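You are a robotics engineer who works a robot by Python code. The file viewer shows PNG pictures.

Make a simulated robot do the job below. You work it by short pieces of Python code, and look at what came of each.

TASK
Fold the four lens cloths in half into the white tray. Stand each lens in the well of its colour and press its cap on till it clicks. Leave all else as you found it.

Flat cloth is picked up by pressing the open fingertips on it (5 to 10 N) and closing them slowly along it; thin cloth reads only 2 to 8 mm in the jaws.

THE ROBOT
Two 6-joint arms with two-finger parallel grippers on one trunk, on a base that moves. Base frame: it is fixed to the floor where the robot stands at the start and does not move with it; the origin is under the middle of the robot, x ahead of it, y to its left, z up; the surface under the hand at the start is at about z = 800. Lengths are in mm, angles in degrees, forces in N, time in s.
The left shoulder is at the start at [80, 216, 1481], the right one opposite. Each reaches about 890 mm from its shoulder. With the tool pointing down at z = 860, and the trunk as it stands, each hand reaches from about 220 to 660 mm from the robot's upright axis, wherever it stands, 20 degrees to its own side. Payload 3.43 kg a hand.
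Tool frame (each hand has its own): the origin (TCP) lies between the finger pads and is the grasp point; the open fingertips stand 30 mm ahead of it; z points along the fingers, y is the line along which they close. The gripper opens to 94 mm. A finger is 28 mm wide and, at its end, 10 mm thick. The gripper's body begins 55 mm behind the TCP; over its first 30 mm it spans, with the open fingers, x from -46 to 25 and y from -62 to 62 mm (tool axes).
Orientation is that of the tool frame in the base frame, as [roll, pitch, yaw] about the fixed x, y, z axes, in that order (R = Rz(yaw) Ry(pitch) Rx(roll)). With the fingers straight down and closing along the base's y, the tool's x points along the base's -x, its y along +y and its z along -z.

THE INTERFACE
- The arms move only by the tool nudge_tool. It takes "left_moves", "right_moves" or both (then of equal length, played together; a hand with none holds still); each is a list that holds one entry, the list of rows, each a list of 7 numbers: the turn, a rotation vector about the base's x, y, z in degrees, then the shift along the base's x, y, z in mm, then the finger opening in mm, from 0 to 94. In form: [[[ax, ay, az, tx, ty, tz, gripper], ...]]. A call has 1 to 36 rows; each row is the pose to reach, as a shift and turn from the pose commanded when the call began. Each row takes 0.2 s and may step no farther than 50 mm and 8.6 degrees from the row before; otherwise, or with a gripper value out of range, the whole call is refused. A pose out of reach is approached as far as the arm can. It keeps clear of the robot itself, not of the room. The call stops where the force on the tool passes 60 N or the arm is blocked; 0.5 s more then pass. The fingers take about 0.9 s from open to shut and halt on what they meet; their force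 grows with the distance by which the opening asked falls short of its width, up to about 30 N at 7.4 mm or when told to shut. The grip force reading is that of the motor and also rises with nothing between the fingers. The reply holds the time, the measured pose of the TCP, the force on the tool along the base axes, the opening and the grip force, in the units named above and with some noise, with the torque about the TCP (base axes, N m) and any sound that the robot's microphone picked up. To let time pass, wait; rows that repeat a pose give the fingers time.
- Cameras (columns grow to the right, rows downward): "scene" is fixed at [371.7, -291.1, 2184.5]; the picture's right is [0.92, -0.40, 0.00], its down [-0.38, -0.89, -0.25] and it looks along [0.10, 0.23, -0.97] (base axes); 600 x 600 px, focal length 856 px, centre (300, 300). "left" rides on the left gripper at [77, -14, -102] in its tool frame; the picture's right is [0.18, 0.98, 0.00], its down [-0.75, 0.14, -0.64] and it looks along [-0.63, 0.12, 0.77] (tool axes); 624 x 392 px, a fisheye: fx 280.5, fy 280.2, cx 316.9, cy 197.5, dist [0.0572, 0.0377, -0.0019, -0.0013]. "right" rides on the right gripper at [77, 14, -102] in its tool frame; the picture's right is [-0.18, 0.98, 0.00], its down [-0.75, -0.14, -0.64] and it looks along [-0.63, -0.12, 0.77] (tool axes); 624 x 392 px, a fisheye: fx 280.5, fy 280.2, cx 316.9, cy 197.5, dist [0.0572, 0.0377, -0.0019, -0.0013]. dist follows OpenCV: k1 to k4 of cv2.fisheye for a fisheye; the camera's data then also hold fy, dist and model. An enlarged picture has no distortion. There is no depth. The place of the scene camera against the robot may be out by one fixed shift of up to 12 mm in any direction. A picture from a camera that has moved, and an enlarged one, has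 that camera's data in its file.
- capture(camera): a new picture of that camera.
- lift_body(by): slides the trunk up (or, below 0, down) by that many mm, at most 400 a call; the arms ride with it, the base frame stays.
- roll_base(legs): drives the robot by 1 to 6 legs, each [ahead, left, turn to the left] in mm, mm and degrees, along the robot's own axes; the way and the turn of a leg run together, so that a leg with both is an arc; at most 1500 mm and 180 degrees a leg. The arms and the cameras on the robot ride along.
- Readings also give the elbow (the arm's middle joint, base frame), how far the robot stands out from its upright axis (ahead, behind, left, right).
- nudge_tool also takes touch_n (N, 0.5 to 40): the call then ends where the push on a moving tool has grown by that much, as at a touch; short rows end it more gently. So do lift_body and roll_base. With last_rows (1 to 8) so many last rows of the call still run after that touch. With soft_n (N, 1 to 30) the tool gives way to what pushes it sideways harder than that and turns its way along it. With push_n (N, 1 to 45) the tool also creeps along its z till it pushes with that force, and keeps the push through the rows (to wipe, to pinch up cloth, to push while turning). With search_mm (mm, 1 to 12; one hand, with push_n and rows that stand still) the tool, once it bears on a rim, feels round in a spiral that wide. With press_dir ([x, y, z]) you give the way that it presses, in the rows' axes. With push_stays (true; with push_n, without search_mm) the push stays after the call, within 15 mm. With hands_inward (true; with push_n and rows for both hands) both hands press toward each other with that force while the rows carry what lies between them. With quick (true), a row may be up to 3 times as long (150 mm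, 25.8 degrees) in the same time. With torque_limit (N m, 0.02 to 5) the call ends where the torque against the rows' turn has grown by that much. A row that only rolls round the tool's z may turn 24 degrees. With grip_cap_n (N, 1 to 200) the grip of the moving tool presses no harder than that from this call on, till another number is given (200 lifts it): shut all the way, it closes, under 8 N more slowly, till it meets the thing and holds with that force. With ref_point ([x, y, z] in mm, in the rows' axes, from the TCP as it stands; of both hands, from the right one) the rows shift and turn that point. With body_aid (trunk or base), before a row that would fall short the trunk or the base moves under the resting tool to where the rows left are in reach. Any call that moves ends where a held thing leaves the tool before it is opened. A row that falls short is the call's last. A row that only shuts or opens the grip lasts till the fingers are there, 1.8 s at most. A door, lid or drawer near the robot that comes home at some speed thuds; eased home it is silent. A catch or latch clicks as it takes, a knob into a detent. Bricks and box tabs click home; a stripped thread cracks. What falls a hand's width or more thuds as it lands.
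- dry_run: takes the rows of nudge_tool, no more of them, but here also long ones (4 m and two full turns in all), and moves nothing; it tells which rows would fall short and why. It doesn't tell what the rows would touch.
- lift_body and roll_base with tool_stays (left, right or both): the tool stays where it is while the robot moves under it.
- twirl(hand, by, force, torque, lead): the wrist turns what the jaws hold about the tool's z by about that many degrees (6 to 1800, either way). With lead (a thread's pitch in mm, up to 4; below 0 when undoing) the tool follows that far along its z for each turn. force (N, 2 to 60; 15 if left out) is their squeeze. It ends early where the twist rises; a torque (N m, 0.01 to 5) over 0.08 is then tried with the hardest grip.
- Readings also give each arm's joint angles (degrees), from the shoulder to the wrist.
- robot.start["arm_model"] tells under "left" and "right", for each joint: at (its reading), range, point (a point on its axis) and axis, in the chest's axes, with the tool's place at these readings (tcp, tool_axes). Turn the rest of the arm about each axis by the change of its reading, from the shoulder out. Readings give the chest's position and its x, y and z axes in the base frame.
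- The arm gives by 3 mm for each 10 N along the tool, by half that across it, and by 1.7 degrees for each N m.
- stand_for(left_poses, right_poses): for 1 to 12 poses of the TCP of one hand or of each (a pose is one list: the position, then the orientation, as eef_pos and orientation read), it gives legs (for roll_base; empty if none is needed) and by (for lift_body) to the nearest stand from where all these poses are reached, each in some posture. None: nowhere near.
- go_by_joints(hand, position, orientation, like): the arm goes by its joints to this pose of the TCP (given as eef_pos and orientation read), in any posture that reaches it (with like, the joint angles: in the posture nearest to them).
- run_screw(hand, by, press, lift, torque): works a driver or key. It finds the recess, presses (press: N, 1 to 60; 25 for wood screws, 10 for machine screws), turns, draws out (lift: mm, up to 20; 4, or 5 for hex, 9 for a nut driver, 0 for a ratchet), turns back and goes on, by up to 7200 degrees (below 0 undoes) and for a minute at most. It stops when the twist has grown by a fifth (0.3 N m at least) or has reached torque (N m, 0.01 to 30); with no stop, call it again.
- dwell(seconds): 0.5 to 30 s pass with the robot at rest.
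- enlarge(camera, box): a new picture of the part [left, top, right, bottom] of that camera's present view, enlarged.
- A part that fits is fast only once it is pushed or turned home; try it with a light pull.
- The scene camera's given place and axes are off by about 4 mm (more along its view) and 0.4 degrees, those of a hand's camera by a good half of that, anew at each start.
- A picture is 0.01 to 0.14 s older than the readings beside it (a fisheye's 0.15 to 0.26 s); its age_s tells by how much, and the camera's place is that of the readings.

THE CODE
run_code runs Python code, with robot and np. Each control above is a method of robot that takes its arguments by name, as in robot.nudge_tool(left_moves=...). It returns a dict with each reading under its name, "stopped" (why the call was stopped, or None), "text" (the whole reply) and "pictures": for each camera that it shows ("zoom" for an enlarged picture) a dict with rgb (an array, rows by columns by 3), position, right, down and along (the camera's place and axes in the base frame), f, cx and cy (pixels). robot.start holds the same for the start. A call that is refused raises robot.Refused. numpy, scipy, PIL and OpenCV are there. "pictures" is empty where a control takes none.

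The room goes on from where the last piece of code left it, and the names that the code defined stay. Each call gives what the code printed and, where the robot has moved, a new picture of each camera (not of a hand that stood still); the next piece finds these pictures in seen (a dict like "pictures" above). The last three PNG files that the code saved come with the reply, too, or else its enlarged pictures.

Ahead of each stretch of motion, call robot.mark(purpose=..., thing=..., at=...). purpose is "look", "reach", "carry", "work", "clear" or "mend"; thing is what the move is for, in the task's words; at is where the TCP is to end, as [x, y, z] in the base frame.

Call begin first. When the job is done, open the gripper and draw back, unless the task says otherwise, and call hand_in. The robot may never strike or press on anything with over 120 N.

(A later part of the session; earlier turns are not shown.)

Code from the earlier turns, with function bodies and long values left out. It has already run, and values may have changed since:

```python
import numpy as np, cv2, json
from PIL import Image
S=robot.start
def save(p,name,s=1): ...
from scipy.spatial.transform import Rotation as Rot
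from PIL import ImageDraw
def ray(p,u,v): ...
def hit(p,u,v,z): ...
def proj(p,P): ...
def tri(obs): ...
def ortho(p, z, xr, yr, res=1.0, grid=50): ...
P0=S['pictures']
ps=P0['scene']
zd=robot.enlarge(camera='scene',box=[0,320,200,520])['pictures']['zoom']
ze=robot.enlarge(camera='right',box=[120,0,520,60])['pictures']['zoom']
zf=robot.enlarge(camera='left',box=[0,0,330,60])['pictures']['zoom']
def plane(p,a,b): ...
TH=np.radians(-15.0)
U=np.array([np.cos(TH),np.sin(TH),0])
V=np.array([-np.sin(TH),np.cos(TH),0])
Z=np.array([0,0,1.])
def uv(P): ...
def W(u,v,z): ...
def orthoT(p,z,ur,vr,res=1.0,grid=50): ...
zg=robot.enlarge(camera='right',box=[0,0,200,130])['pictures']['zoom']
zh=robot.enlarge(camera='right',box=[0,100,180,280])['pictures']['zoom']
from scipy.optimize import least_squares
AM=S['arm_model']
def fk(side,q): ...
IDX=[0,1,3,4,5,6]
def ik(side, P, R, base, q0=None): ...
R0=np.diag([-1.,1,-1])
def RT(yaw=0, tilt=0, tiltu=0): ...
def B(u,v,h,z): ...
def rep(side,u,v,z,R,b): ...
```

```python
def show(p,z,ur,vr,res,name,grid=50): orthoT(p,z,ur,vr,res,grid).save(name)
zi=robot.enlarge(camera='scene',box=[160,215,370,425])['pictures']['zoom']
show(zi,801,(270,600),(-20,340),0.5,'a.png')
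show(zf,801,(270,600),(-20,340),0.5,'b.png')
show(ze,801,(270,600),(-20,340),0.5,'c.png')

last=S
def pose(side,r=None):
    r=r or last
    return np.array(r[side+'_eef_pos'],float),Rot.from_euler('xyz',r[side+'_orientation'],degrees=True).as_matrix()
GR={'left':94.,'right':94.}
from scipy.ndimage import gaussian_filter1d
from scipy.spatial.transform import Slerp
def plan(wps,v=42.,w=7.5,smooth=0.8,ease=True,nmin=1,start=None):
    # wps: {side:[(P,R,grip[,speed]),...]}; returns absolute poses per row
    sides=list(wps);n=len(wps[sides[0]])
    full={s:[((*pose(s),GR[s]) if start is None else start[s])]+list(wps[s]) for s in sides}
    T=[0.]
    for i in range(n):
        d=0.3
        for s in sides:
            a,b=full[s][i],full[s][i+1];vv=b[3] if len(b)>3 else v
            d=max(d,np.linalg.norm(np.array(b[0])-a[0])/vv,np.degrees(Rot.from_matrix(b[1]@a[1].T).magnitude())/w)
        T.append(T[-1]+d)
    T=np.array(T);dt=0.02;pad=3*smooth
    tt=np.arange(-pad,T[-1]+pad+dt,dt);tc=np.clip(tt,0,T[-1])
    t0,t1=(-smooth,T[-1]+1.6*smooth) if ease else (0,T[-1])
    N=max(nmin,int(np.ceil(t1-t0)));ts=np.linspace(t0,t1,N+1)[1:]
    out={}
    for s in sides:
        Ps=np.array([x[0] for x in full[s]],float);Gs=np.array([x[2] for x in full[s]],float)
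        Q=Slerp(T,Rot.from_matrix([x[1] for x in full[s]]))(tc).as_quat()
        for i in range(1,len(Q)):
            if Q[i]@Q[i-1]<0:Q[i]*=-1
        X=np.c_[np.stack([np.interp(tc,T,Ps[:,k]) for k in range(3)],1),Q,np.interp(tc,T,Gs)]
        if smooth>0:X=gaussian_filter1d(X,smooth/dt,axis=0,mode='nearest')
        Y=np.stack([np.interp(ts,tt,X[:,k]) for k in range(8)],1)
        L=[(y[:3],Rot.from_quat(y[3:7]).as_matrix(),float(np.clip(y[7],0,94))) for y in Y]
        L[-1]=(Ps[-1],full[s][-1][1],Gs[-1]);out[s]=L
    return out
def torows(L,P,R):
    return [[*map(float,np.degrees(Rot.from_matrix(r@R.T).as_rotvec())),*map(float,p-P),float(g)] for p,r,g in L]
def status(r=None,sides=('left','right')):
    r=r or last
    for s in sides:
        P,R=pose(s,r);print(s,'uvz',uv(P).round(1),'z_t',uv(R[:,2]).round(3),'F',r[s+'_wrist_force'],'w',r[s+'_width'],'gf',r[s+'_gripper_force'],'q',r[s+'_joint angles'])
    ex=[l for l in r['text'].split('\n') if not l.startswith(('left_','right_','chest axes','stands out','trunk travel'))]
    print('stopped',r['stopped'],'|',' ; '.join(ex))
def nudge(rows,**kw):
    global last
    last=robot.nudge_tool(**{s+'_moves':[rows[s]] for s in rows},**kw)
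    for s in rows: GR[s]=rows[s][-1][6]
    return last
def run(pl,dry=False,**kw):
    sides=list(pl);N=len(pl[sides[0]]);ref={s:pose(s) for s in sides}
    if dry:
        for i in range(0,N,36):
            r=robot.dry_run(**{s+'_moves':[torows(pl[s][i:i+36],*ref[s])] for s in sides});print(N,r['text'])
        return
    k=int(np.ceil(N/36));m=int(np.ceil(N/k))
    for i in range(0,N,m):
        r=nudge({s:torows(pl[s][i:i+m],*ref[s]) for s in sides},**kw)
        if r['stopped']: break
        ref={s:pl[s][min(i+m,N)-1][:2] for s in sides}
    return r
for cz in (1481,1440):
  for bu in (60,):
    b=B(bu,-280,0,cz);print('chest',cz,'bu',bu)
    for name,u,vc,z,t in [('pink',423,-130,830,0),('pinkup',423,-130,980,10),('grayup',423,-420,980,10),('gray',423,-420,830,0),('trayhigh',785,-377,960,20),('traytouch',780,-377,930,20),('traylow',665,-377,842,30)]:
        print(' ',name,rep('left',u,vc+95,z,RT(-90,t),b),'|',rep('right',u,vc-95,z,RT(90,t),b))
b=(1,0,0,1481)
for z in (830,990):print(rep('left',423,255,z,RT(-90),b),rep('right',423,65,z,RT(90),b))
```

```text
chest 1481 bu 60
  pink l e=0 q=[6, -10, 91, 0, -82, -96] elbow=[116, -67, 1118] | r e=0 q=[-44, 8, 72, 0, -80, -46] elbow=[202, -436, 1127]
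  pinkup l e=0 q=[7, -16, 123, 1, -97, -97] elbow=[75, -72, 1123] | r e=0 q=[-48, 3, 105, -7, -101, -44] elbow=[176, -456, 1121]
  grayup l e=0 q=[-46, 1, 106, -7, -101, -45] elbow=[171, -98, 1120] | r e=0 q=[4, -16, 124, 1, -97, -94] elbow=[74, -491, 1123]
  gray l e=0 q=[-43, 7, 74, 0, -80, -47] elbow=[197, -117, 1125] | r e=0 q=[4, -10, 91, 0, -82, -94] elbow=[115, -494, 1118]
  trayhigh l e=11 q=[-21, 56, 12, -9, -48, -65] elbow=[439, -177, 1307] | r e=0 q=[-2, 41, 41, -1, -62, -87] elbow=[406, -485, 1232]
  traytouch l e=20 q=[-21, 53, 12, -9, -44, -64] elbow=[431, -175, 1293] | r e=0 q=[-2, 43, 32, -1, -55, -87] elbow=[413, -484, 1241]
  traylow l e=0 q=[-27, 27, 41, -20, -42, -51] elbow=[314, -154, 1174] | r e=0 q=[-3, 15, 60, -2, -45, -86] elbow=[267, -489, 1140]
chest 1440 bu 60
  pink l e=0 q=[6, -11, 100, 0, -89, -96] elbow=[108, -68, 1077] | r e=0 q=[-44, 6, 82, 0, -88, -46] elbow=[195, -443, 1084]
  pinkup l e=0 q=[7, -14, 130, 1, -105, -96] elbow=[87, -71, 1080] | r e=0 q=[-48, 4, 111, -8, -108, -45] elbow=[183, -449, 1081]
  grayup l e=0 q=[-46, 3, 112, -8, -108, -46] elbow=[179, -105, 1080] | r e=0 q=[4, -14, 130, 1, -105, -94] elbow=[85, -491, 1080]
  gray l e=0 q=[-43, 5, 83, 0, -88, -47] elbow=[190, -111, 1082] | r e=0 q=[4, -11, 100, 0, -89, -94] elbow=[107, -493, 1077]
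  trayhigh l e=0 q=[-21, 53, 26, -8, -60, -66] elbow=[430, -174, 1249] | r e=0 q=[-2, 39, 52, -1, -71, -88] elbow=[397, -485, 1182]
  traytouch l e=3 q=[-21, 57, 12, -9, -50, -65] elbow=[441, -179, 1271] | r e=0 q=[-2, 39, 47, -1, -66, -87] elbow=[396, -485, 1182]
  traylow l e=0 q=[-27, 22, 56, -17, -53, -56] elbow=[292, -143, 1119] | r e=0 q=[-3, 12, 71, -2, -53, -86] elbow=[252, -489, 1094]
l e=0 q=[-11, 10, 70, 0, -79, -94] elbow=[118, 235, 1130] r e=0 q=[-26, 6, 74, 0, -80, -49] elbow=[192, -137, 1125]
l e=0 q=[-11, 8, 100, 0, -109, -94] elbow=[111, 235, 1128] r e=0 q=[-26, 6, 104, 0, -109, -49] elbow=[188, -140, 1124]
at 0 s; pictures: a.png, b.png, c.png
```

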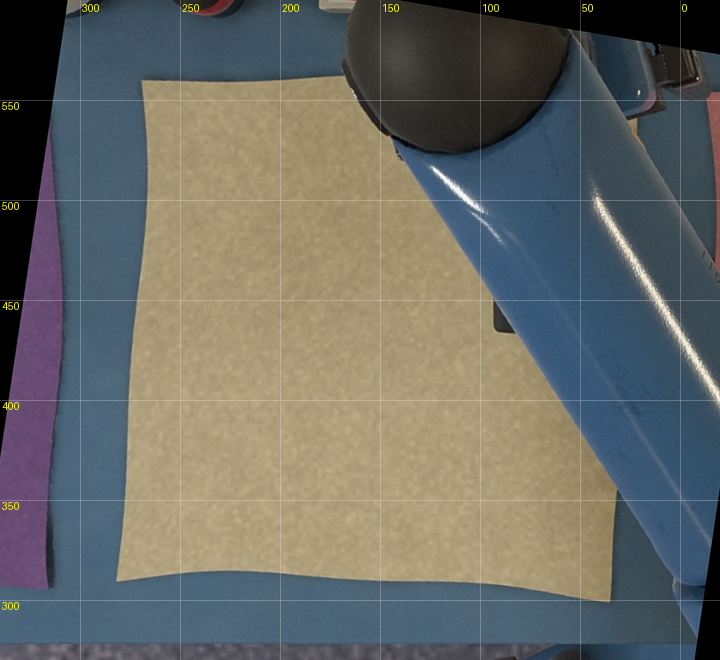

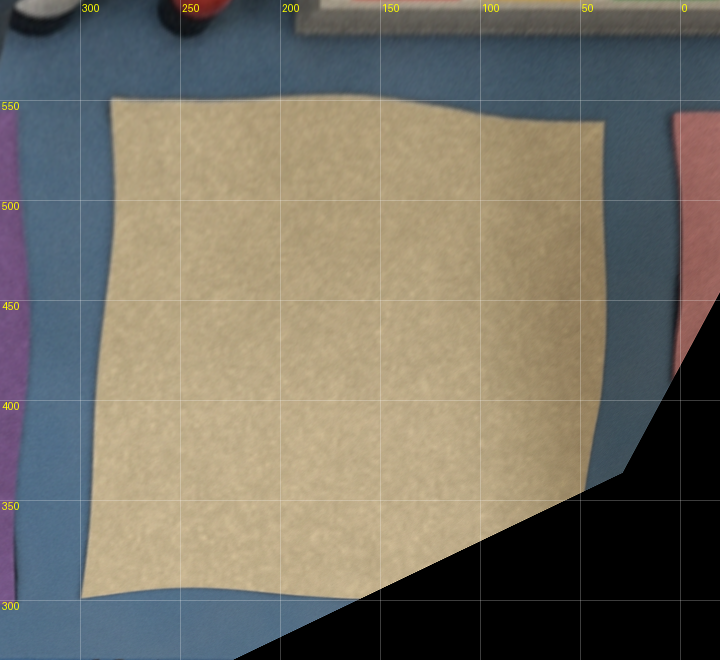

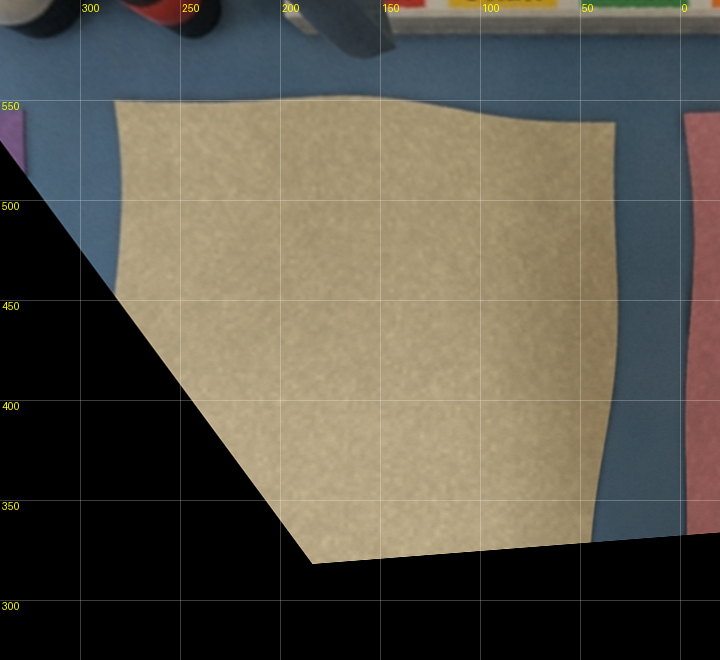

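```python
def pinchposes(c,ang,z,half=95,tilt=0):
    d=np.array([-np.sin(np.radians(ang)),np.cos(np.radians(ang))])
    return {'left':(W(c[0]+d[0]*half,c[1]+d[1]*half,z),RT(-90+ang,tilt)),'right':(W(c[0]-d[0]*half,c[1]-d[1]*half,z),RT(90+ang,tilt))}
pp=pinchposes((420,165),-2.6,860)
robot.mark(purpose='reach',thing='beige lens cloth',at=pinchposes((420,165),-2.6,830)['left'][0].tolist())
last=robot.lift_body(by=-55);status()
pl=plan({s:[(*pp[s],50)] for s in pp})
run(pl,dry=True)
```

```text
left uvz [431.2 439.9 985.3] z_t [-0.  0. -1.] F [1.4, -0.4, 0.6] w 94.0 gf 0.0 q [12.2, 19.4, 0.0, 94.4, 0.0, -113.8, -12.2]
right uvz [524.   31.8 964.7] z_t [-0.002 -0.    -1.   ] F [1.3, -0.5, 1.4] w 94.0 gf 0.1 q [-14.3, 16.6, 0.0, 94.7, 0.0, -111.3, 14.3]
stopped None | t: 1.3 ; robot x, y, heading: [1.1, 0.0, -0.0] ; chest position: [0.2, -0.0, 1425.8]
17 every row is in reach
at 1 s; pictures: scene, right, left
```

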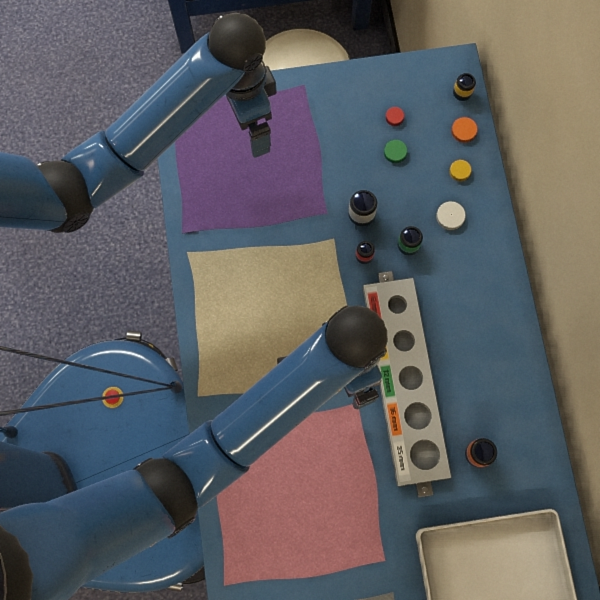

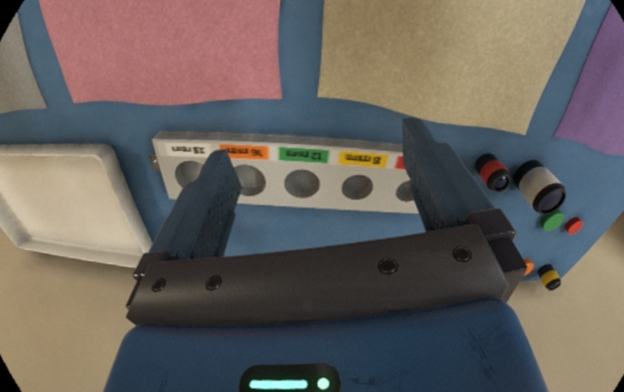

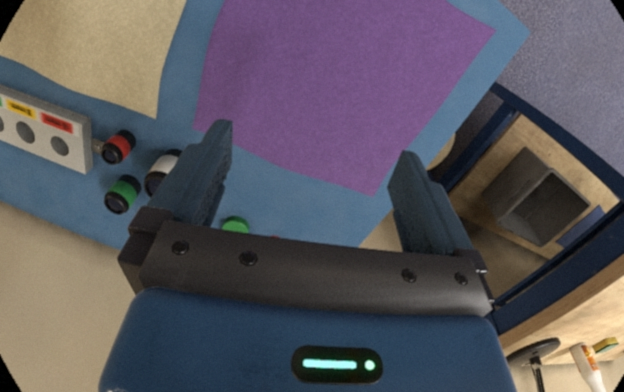

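```python
P1=dict(seen)
run(pl);status()
```

```text
left uvz [424.1 259.8 859. ] z_t [-0.003  0.    -1.   ] F [1.4, 0.3, 0.1] w 49.0 gf 0.1 q [-10.7, 7.6, 0.0, 87.7, -0.1, -95.6, -97.2]
right uvz [415.7  70.4 859. ] z_t [ 0.002 -0.    -1.   ] F [0.6, -1.2, 0.4] w 50.7 gf 0.1 q [-27.4, 4.0, 0.0, 92.1, 0.0, -96.1, -45.1]
stopped None | t: 5.2 ; left joints allow a turn about the tool's z of: [70.0, -270.0] ; right joints allow a turn about the tool's z of: [210.0, -120.0] ; robot x, y, heading: [1.1, 0.0, -0.0] ; chest position: [0.3, 0.1, 1425.8]
at 5 s; pictures: scene, right, left
```

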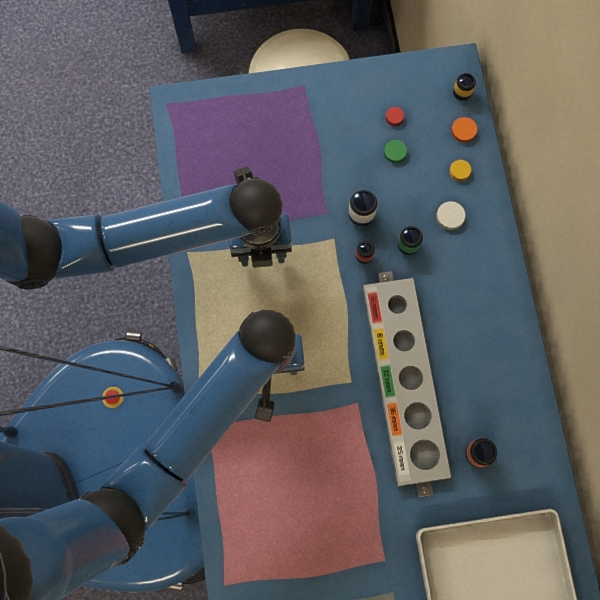

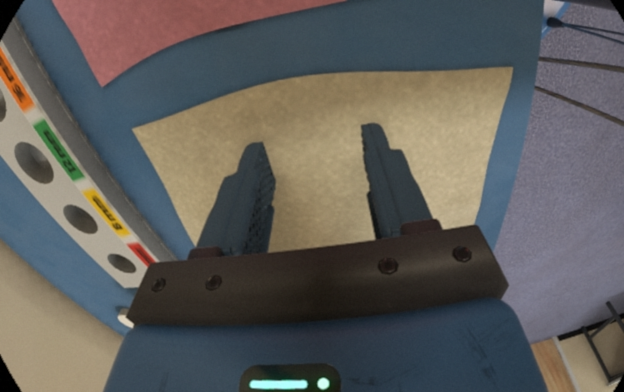

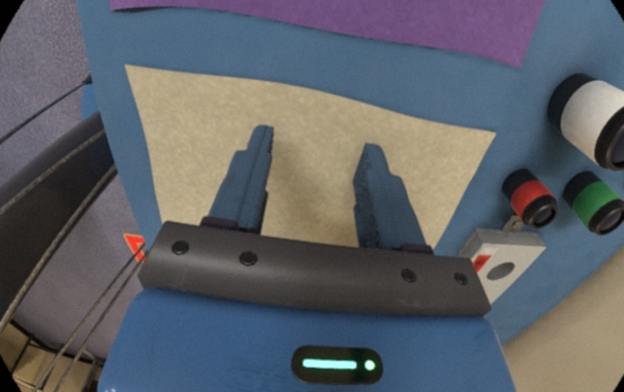

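```python
P2=dict(seen)
for c,pts in (('right',[(133,129),(513,67)]),('left',[(496,133),(125,65)])):
    q=[uv(hit(P2[c],*x,801)) for x in pts];print(c,np.round(q,1),np.mean(q,0).round(1),np.linalg.norm(q[0]-q[1]))
ZB=robot.enlarge(camera='scene',box=[290,265,520,505])['pictures']['zoom']
ZP=robot.enlarge(camera='scene',box=[195,390,400,595])['pictures']['zoom']
ZV=robot.enlarge(camera='scene',box=[150,60,340,250])['pictures']['zoom']
ZL1=robot.enlarge(camera='left',box=[460,60,624,260])['pictures']['zoom']
ZR1=robot.enlarge(camera='right',box=[0,60,200,320])['pictures']['zoom']
show(ZP,801,(270,600),(-300,20),0.5,'a.png')
save(ZL1,'b.png');save(ZR1,'c.png')
```

```text
right [[537.5  35.3 801. ]
 [286.1  49.4 801. ]] [411.8  42.3 801. ] 251.75588017024688
left [[546.1 279.2 801. ]
 [299.7 293.  801. ]] [422.9 286.1 801. ] 246.78198810153046
at 5 s; pictures: a.png, b.png, c.png
```

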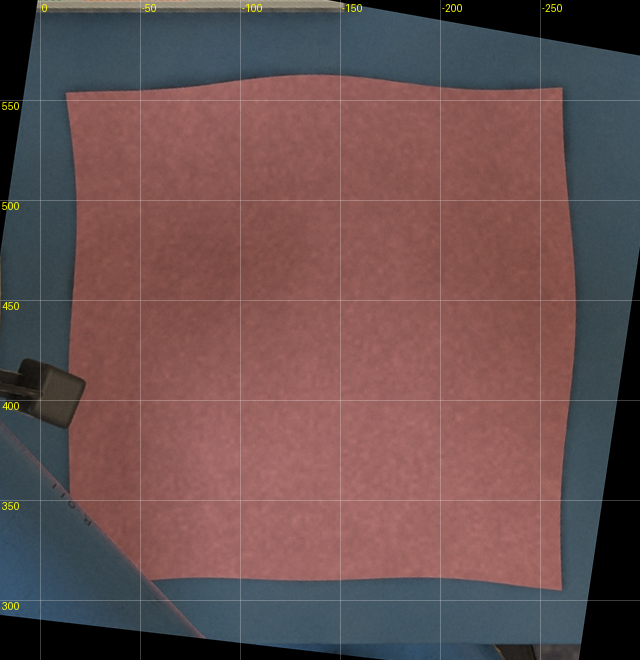

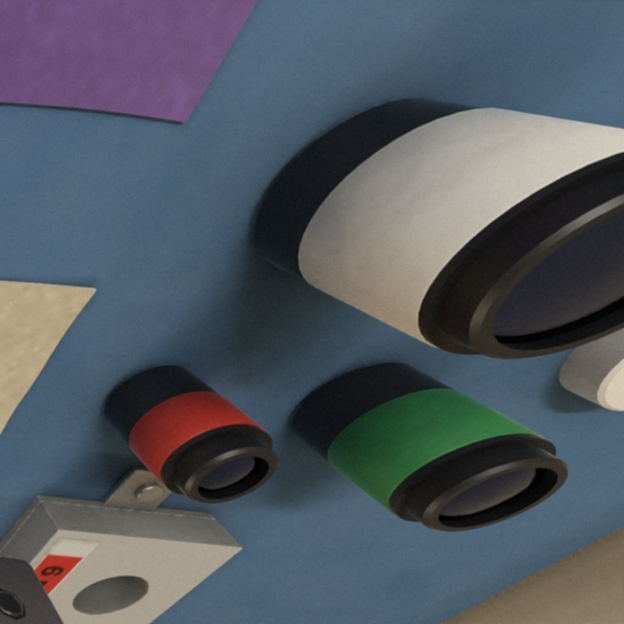

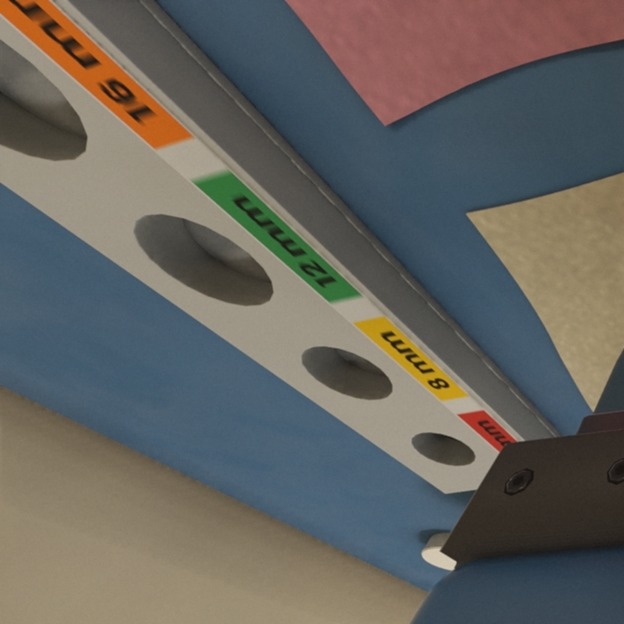

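```python
pp=pinchposes((418,165),-2.6,835)
run(plan({s:[(*pp[s],50)] for s in pp},v=12,smooth=0.6));status()
nudge({s:[[0,0,0,0,0,0,50]]*6 for s in pp},push_n=7);status()
```

```text
left uvz [422.4 259.5 834.8] z_t [ 0.003 -0.    -1.   ] F [1.3, -1.6, 1.2] w 49.0 gf 0.0 q [-10.6, 7.3, 0.0, 83.7, 0.0, -90.8, -96.7]
right uvz [413.   69.7 835.2] z_t [ 0.002  0.002 -1.   ] F [1.2, -2.3, -0.8] w 50.7 gf 0.2 q [-27.6, 3.8, 0.0, 88.1, 0.0, -91.8, -44.8]
stopped None | t: 6.4 ; left joints allow a turn about the tool's z of: [70.0, -260.0] ; right joints allow a turn about the tool's z of: [210.0, -120.0] ; robot x, y, heading: [1.1, 0.0, -0.0] ; chest position: [0.3, -0.0, 1425.8]
left uvz [421.5 259.4 831.6] z_t [ 0.004  0.003 -1.   ] F [-1.4, 1.6, 9.5] w 49.1 gf 0.5 q [-10.7, 7.5, 0.0, 82.8, -0.1, -90.2, -96.6]
right uvz [413.3  70.  831.1] z_t [-0.  0. -1.] F [0.8, -3.4, 6.8] w 49.1 gf 0.2 q [-27.6, 4.2, 0.0, 86.8, 0.0, -91.1, -44.9]
stopped None | t: 7.8 ; left joints allow a turn about the tool's z of: [70.0, -260.0] ; right joints allow a turn about the tool's z of: [210.0, -120.0] ; robot x, y, heading: [1.1, 0.0, -0.0] ; chest position: [-1.4, -0.2, 1425.9]
at 8 s; pictures: scene, right, left
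```

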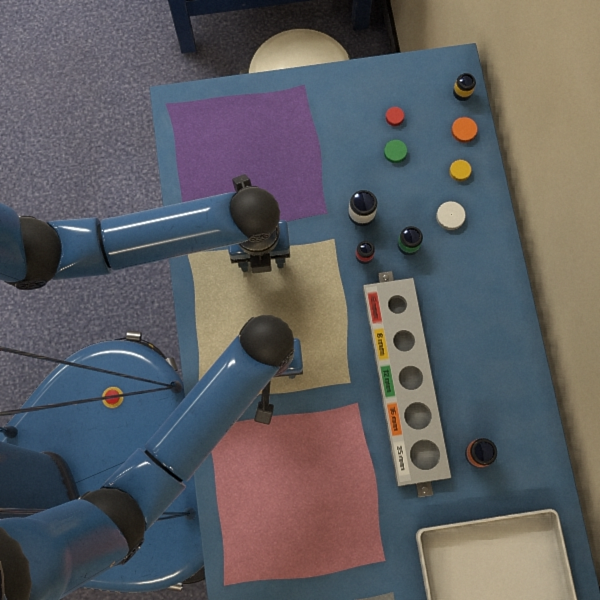

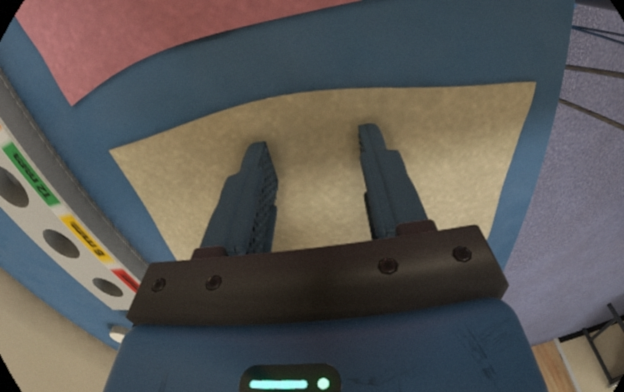

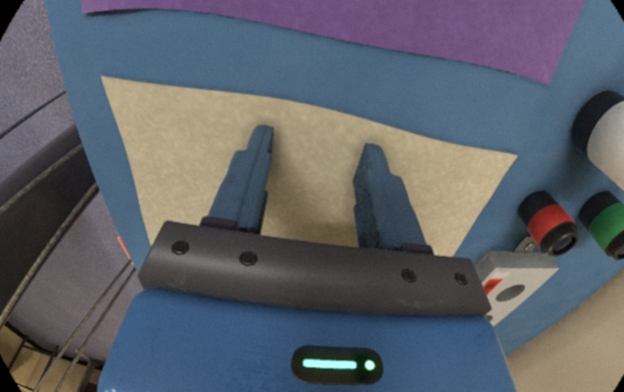

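```python
robot.mark(purpose='work',thing='beige lens cloth',at=pose('left')[0].tolist())
gs=[45,40,35,30,25,20,15,10,5,0,0,0]
nudge({s:[[0,0,0,0,0,0,g] for g in gs] for s in pp},push_n=7);status()
```

```text
left uvz [420.2 259.1 831.5] z_t [ 0.004  0.003 -1.   ] F [-1.5, -0.6, 7.9] w 5.2 gf 4.6 q [-10.7, 7.3, 0.0, 83.0, -0.2, -90.2, -96.6]
right uvz [412.2  70.4 831.2] z_t [-0.002  0.004 -1.   ] F [0.0, 0.2, 6.8] w 6.7 gf 7.4 q [-27.5, 4.1, 0.0, 86.9, 0.2, -91.0, -45.1]
stopped None | t: 17.0 ; left joints allow a turn about the tool's z of: [70.0, -260.0] ; right joints allow a turn about the tool's z of: [210.0, -120.0] ; robot x, y, heading: [1.1, 0.0, -0.0] ; chest position: [-2.1, 0.2, 1425.8]
at 17 s; pictures: scene, right, left
```

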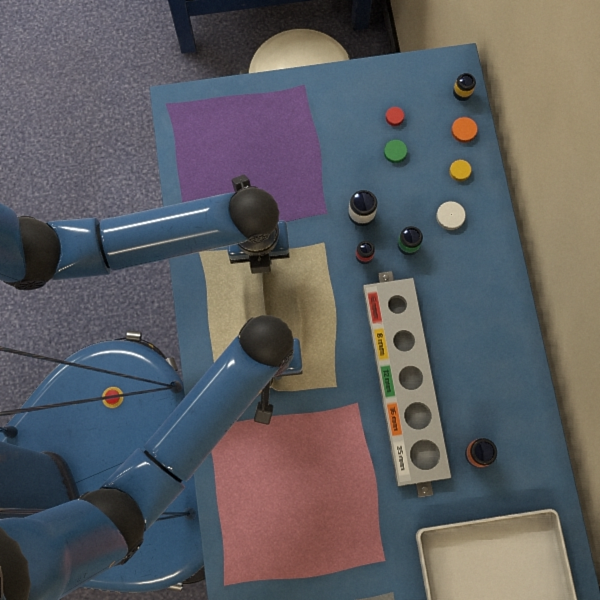

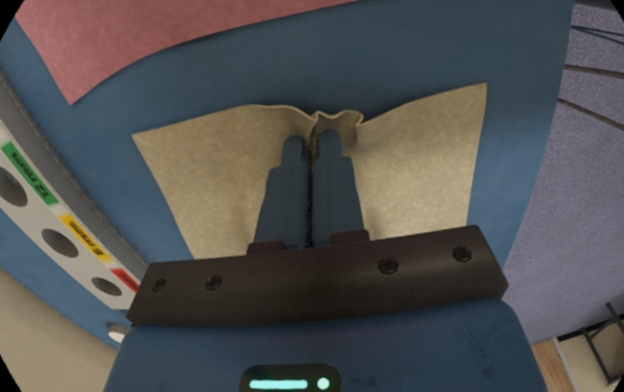

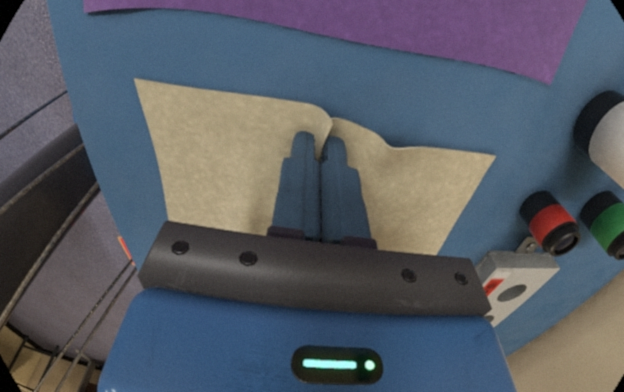

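```python
P3=dict(seen)
for c,pts in (('right',[(132,136),(487,84)]),('left',[(495,155),(135,79)])):
    q=[uv(hit(P3[c],*x,801)) for x in pts];print(c,np.round(q,1),np.mean(q,0).round(1),np.linalg.norm(q[0]-q[1]))
robot.enlarge(camera='left',box=[250,70,410,200]);robot.enlarge(camera='right',box=[240,70,400,200]);robot.enlarge(camera='scene',box=[185,230,355,400]);
```

```text
right [[512.8  32.  801. ]
 [316.5  47.3 801. ]] [414.6  39.7 801. ] 196.88985835421045
left [[527.4 275.3 801. ]
 [320.5 291.7 801. ]] [423.9 283.5 801. ] 207.61602032918208
at 17 s; pictures: 029_zoom.png, 030_zoom.png, 031_zoom.png
```

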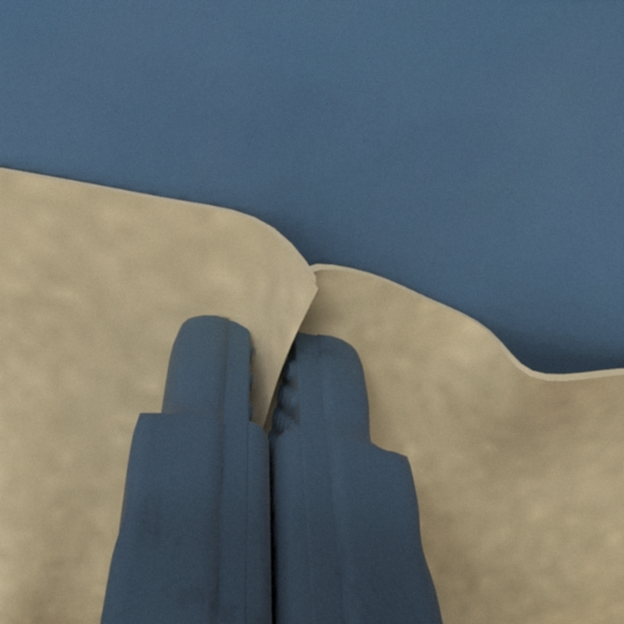

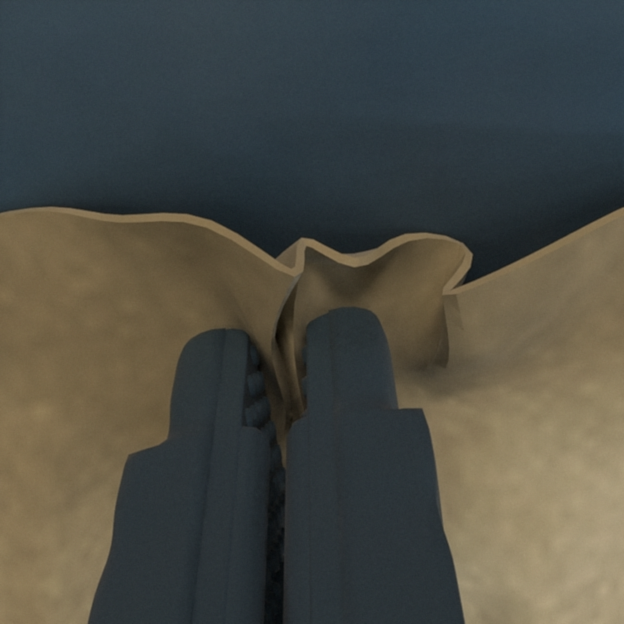

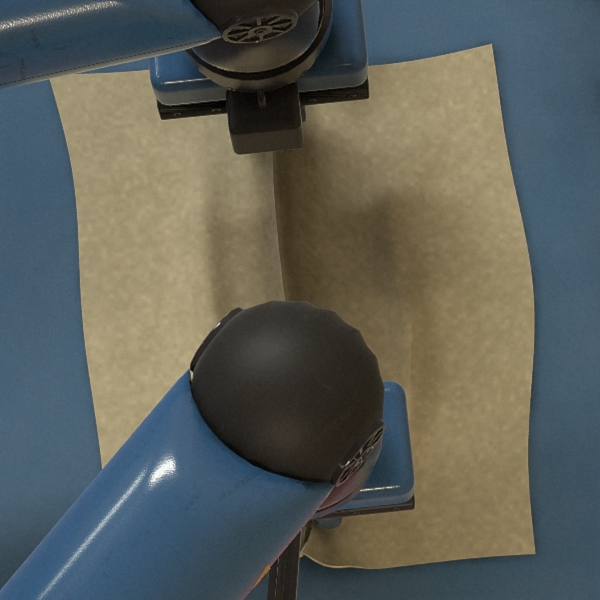

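```python
robot.mark(purpose='carry',thing='beige lens cloth',at=W(665,-282,845).tolist())
a=pinchposes((417,165),-2.6,900);b=pinchposes((420,165),0,975,tilt=10)
pl=plan({s:[(*a[s],0,22),(*b[s],0,25)] for s in a})
run(pl,dry=True);run(pl);status()
```

```text
9 every row is in reach
left uvz [422.3 260.5 972.3] z_t [ 0.17  -0.007 -0.985] F [0.5, -2.2, 0.1] w 2.3 gf 30.1 q [-9.9, 4.6, 0.0, 111.6, 1.3, -106.4, -94.6]
right uvz [420.7  69.2 971.5] z_t [ 0.175 -0.003 -0.985] F [-1.3, -0.1, 0.8] w 2.8 gf 29.8 q [-30.6, 3.4, 0.0, 112.8, -7.7, -109.1, -47.0]
stopped None | t: 19.3 ; left joints allow a turn about the tool's z of: [70.0, -260.0] ; right joints allow a turn about the tool's z of: [220.0, -120.0] ; robot x, y, heading: [1.1, 0.0, -0.0] ; chest position: [0.4, 0.1, 1425.8]
at 19 s; pictures: scene, right, left
```

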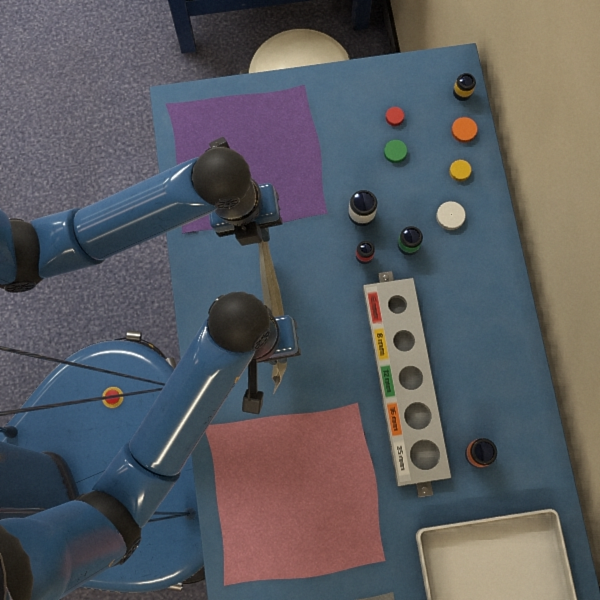

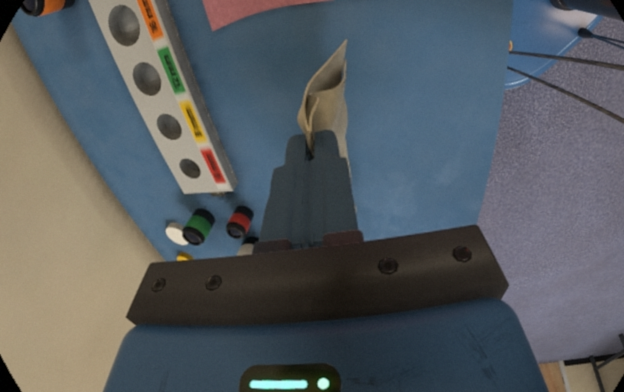

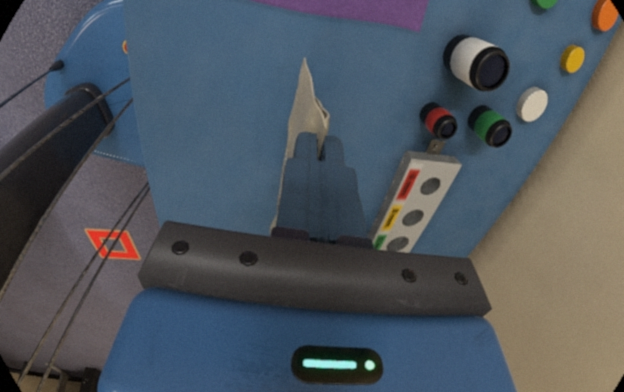

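```python
P4=dict(seen)
a=robot.enlarge(camera='left',box=[240,40,380,180])['pictures']['zoom']
b=robot.enlarge(camera='right',box=[250,30,390,170])['pictures']['zoom']
save(np.hstack([a['rgb'],b['rgb']]),'a.png')
c=robot.enlarge(camera='left',box=[0,160,230,392])['pictures']['zoom'];save(c,'b.png')
ims=[np.array(orthoT(p,0,(-600,700),(-1400,1200),4,200)) for p in (P4['left'],P4['right'])]
save(np.vstack(ims),'c.png',1.5)
```

```text
at 21 s; pictures: a.png, b.png, c.png
```

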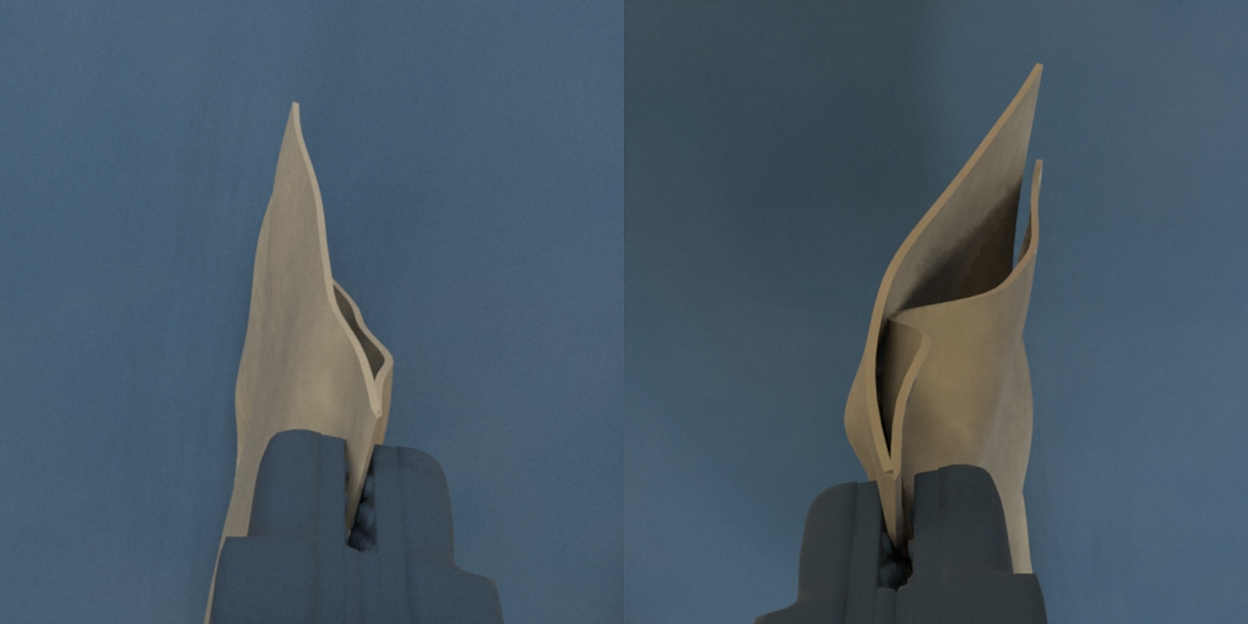

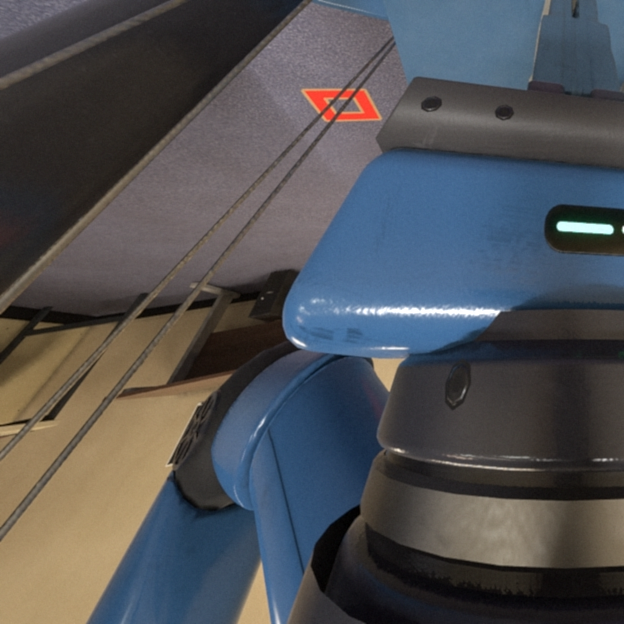

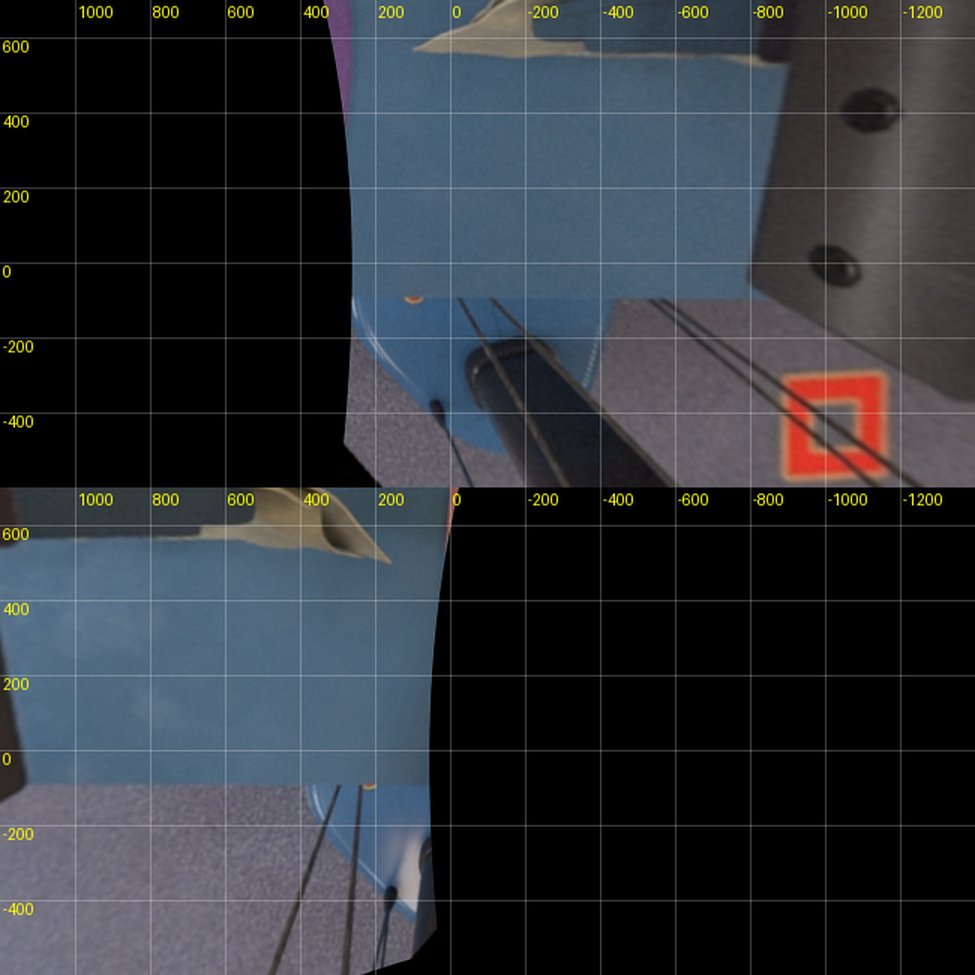

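```python
for px in [(135,336),(171,361),(150,345),(176,587),(200,575)]: print(px,hit(ps,*px,150).round(),hit(ps,*px,230).round())
for bb in [(30,-270,-8),(40,-270,-10),(50,-260,-10)]:
    b=B(*bb,1426);print(bb)
    for name,u,vc,z,t in [('pink',420,-128,830,0),('pinkup',420,-128,975,12),('grayup',420,-420,975,12),('gray',420,-420,830,0),('trayhigh',780,-377,960,22),('traytouch',778,-377,930,22),('traylow',665,-377,842,30)]:
        print(' ',name,rep('left',u,vc+95,z,RT(-90,t),b),'|',rep('right',u,vc-95,z,RT(90,t),b))
```

```text
(135, 336) [178. 270. 150.] [186. 248. 230.]
(171, 361) [236. 178. 150.] [241. 160. 230.]
(150, 345) [204. 235. 150.] [210. 214. 230.]
(176, 587) [  59. -309.  150.] [  71. -309.  230.]
(200, 575) [ 118. -307.  150.] [ 128. -306.  230.]
(30, -270, -8)
  pink l e=0 q=[15, -11, 103, 0, -92, -97] elbow=[104, -72, 1064] | r e=0 q=[-47, 13, 75, 0, -88, -51] elbow=[173, -420, 1082]
  pinkup l e=0 q=[16, -15, 132, 2, -105, -98] elbow=[80, -76, 1067] | r e=0 q=[-50, 10, 105, -8, -106, -51] elbow=[153, -427, 1076]
  grayup l e=0 q=[-39, 2, 115, -9, -108, -46] elbow=[173, -105, 1065] | r e=0 q=[-4, -6, 123, 1, -106, -94] elbow=[79, -495, 1062]
  gray l e=0 q=[-34, 4, 87, 0, -91, -48] elbow=[185, -110, 1067] | r e=0 q=[-5, -2, 94, 0, -92, -93] elbow=[102, -496, 1063]
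  trayhigh l e=0 q=[-13, 47, 40, -8, -66, -67] elbow=[409, -170, 1204] | r e=0 q=[-10, 58, 18, -1, -54, -88] elbow=[404, -483, 1263]
  traytouch l e=0 q=[-13, 49, 31, -9, -59, -66] elbow=[416, -173, 1214] | r e=8 q=[-10, 58, 12, -1, -47, -87] elbow=[405, -483, 1264]
  traylow l e=0 q=[-19, 21, 60, -16, -56, -57] elbow=[287, -142, 1102] | r e=0 q=[-11, 23, 57, -2, -51, -87] elbow=[256, -486, 1108]
(40, -270, -10)
  pink l e=0 q=[18, -14, 105, 0, -91, -98] elbow=[105, -79, 1065] | r e=0 q=[-49, 13, 75, 0, -88, -51] elbow=[174, -421, 1082]
  pinkup l e=0 q=[20, -18, 134, 2, -104, -99] elbow=[80, -85, 1070] | r e=0 q=[-53, 10, 105, -8, -106, -50] elbow=[154, -429, 1076]
  grayup l e=0 q=[-39, 0, 117, -10, -109, -45] elbow=[180, -99, 1064] | r e=0 q=[-6, -6, 124, 1, -106, -93] elbow=[79, -496, 1062]
  gray l e=0 q=[-34, 2, 90, 0, -91, -46] elbow=[190, -105, 1065] | r e=0 q=[-7, -3, 94, 0, -92, -93] elbow=[102, -497, 1062]
  trayhigh l e=0 q=[-11, 42, 50, -8, -71, -68] elbow=[406, -168, 1180] | r e=0 q=[-12, 55, 23, -1, -56, -87] elbow=[400, -484, 1251]
  traytouch l e=0 q=[-11, 42, 43, -9, -65, -67] elbow=[409, -169, 1183] | r e=7 q=[-12, 58, 12, -1, -47, -87] elbow=[407, -484, 1264]
  traylow l e=0 q=[-17, 18, 65, -16, -57, -57] elbow=[286, -139, 1093] | r e=0 q=[-13, 23, 58, -2, -51, -86] elbow=[255, -487, 1106]
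(50, -260, -10)
  pink l e=0 q=[16, -16, 107, 0, -91, -96] elbow=[104, -68, 1067] | r e=0 q=[-49, 11, 78, 0, -89, -51] elbow=[173, -421, 1077]
  pinkup l e=0 q=[18, -20, 135, 2, -103, -97] elbow=[77, -73, 1073] | r e=0 q=[-53, 8, 108, -8, -106, -50] elbow=[155, -428, 1072]
  grayup l e=0 q=[-41, 0, 117, -10, -109, -43] elbow=[190, -91, 1064] | r e=0 q=[-4, -8, 125, 1, -106, -95] elbow=[80, -485, 1062]
  gray l e=0 q=[-36, 2, 90, 0, -91, -44] elbow=[199, -96, 1065] | r e=0 q=[-5, -4, 96, 0, -92, -95] elbow=[103, -487, 1062]
  trayhigh l e=0 q=[-12, 40, 52, -9, -72, -67] elbow=[408, -161, 1173] | r e=0 q=[-11, 50, 34, -1, -62, -89] elbow=[391, -479, 1220]
  traytouch l e=0 q=[-12, 41, 46, -9, -66, -65] elbow=[410, -162, 1175] | r e=0 q=[-11, 54, 19, -1, -52, -88] elbow=[407, -479, 1246]
  traylow l e=0 q=[-19, 17, 67, -17, -58, -55] elbow=[290, -131, 1091] | r e=0 q=[-12, 21, 61, -1, -52, -88] elbow=[253, -481, 1100]
at 21 s; pictures: none, as the robot has not moved
```

```python
def drive(u,v,h,**kw):
    global last
    x,y,hd=last['robot x, y, heading'];t=W(u,v,0);th=(h-15)-hd
    d=Rot.from_euler('z',-(hd+th/2),degrees=True).apply(t-np.array([x,y,0]))/np.sinc(np.radians(th/2)/np.pi)
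    last=robot.roll_base(legs=[[float(d[0]),float(d[1]),float(th)]],**kw)
    x,y,hd=last['robot x, y, heading'];print('base',uv([x,y,0]).round(1),hd+15)
    return last
def basenow():
    x,y,hd=last['robot x, y, heading'];return (x,y,hd,last['chest position'][2])
drive(50,-260,-7);status()
```

```text
base [  46.9 -264.     0. ] -6.699999999999999
left uvz [ 538.6 -179.1  972.2] z_t [ 0.157 -0.066 -0.985] F [1.1, -0.5, -0.5] w 2.3 gf 30.2 q [-9.9, 4.5, 0.0, 111.6, 1.2, -106.3, -94.5]
right uvz [ 467.  -356.2  971.2] z_t [ 0.161 -0.065 -0.985] F [-1.7, -0.4, -0.1] w 2.6 gf 30.1 q [-30.6, 3.5, 0.0, 112.7, -7.7, -109.1, -47.1]
stopped None | t: 24.0 ; robot x, y, heading: [-23.0, -267.2, -21.7] ; chest position: [-20.3, -270.4, 1425.8]
at 24 s; pictures: scene, right, left
```

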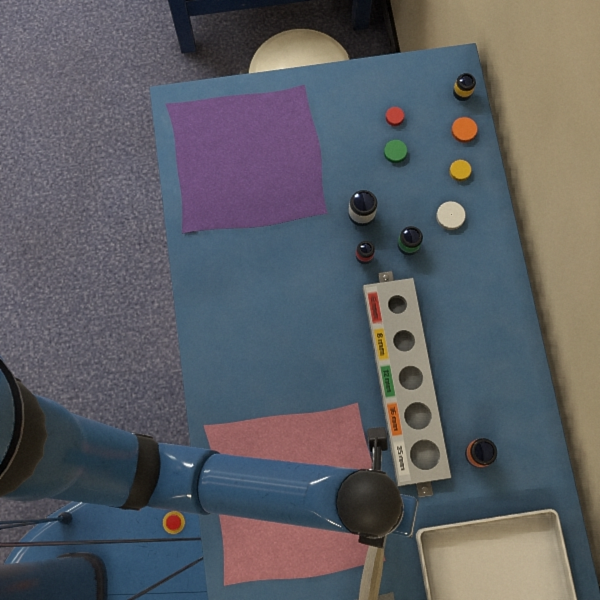

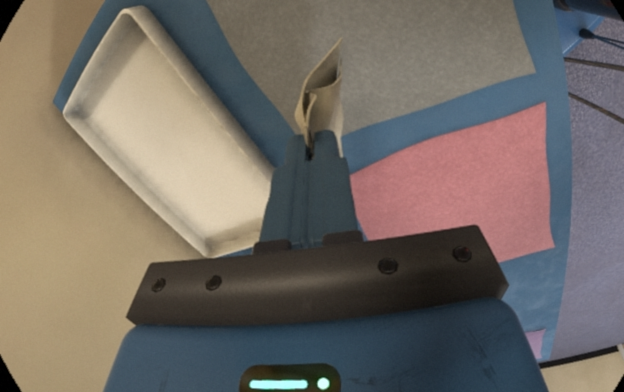

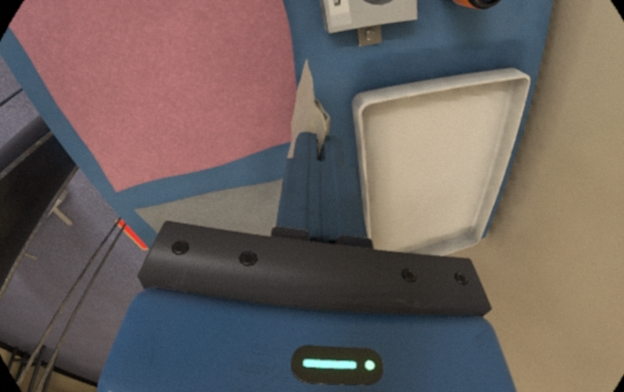

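```python
P5=dict(seen)
ZS1=robot.enlarge(camera='scene',box=[340,60,500,220])['pictures']['zoom']
ZS2=robot.enlarge(camera='scene',box=[335,175,435,275])['pictures']['zoom']
ZS3=robot.enlarge(camera='scene',box=[345,270,465,390])['pictures']['zoom']
ZS4=robot.enlarge(camera='scene',box=[385,380,505,500])['pictures']['zoom']
save(np.hstack([np.array(orthoT(P5[c],830,(560,880),(-600,-150),0.7)) for c in ('left','right')]),'a.png')
save(np.hstack([np.array(orthoT(P5[c],801,(250,600),(-600,30),0.9)) for c in ('left','right')]),'b.png')
save(ZS2,'c.png')
```

```text
at 25 s; pictures: a.png, b.png, c.png
```

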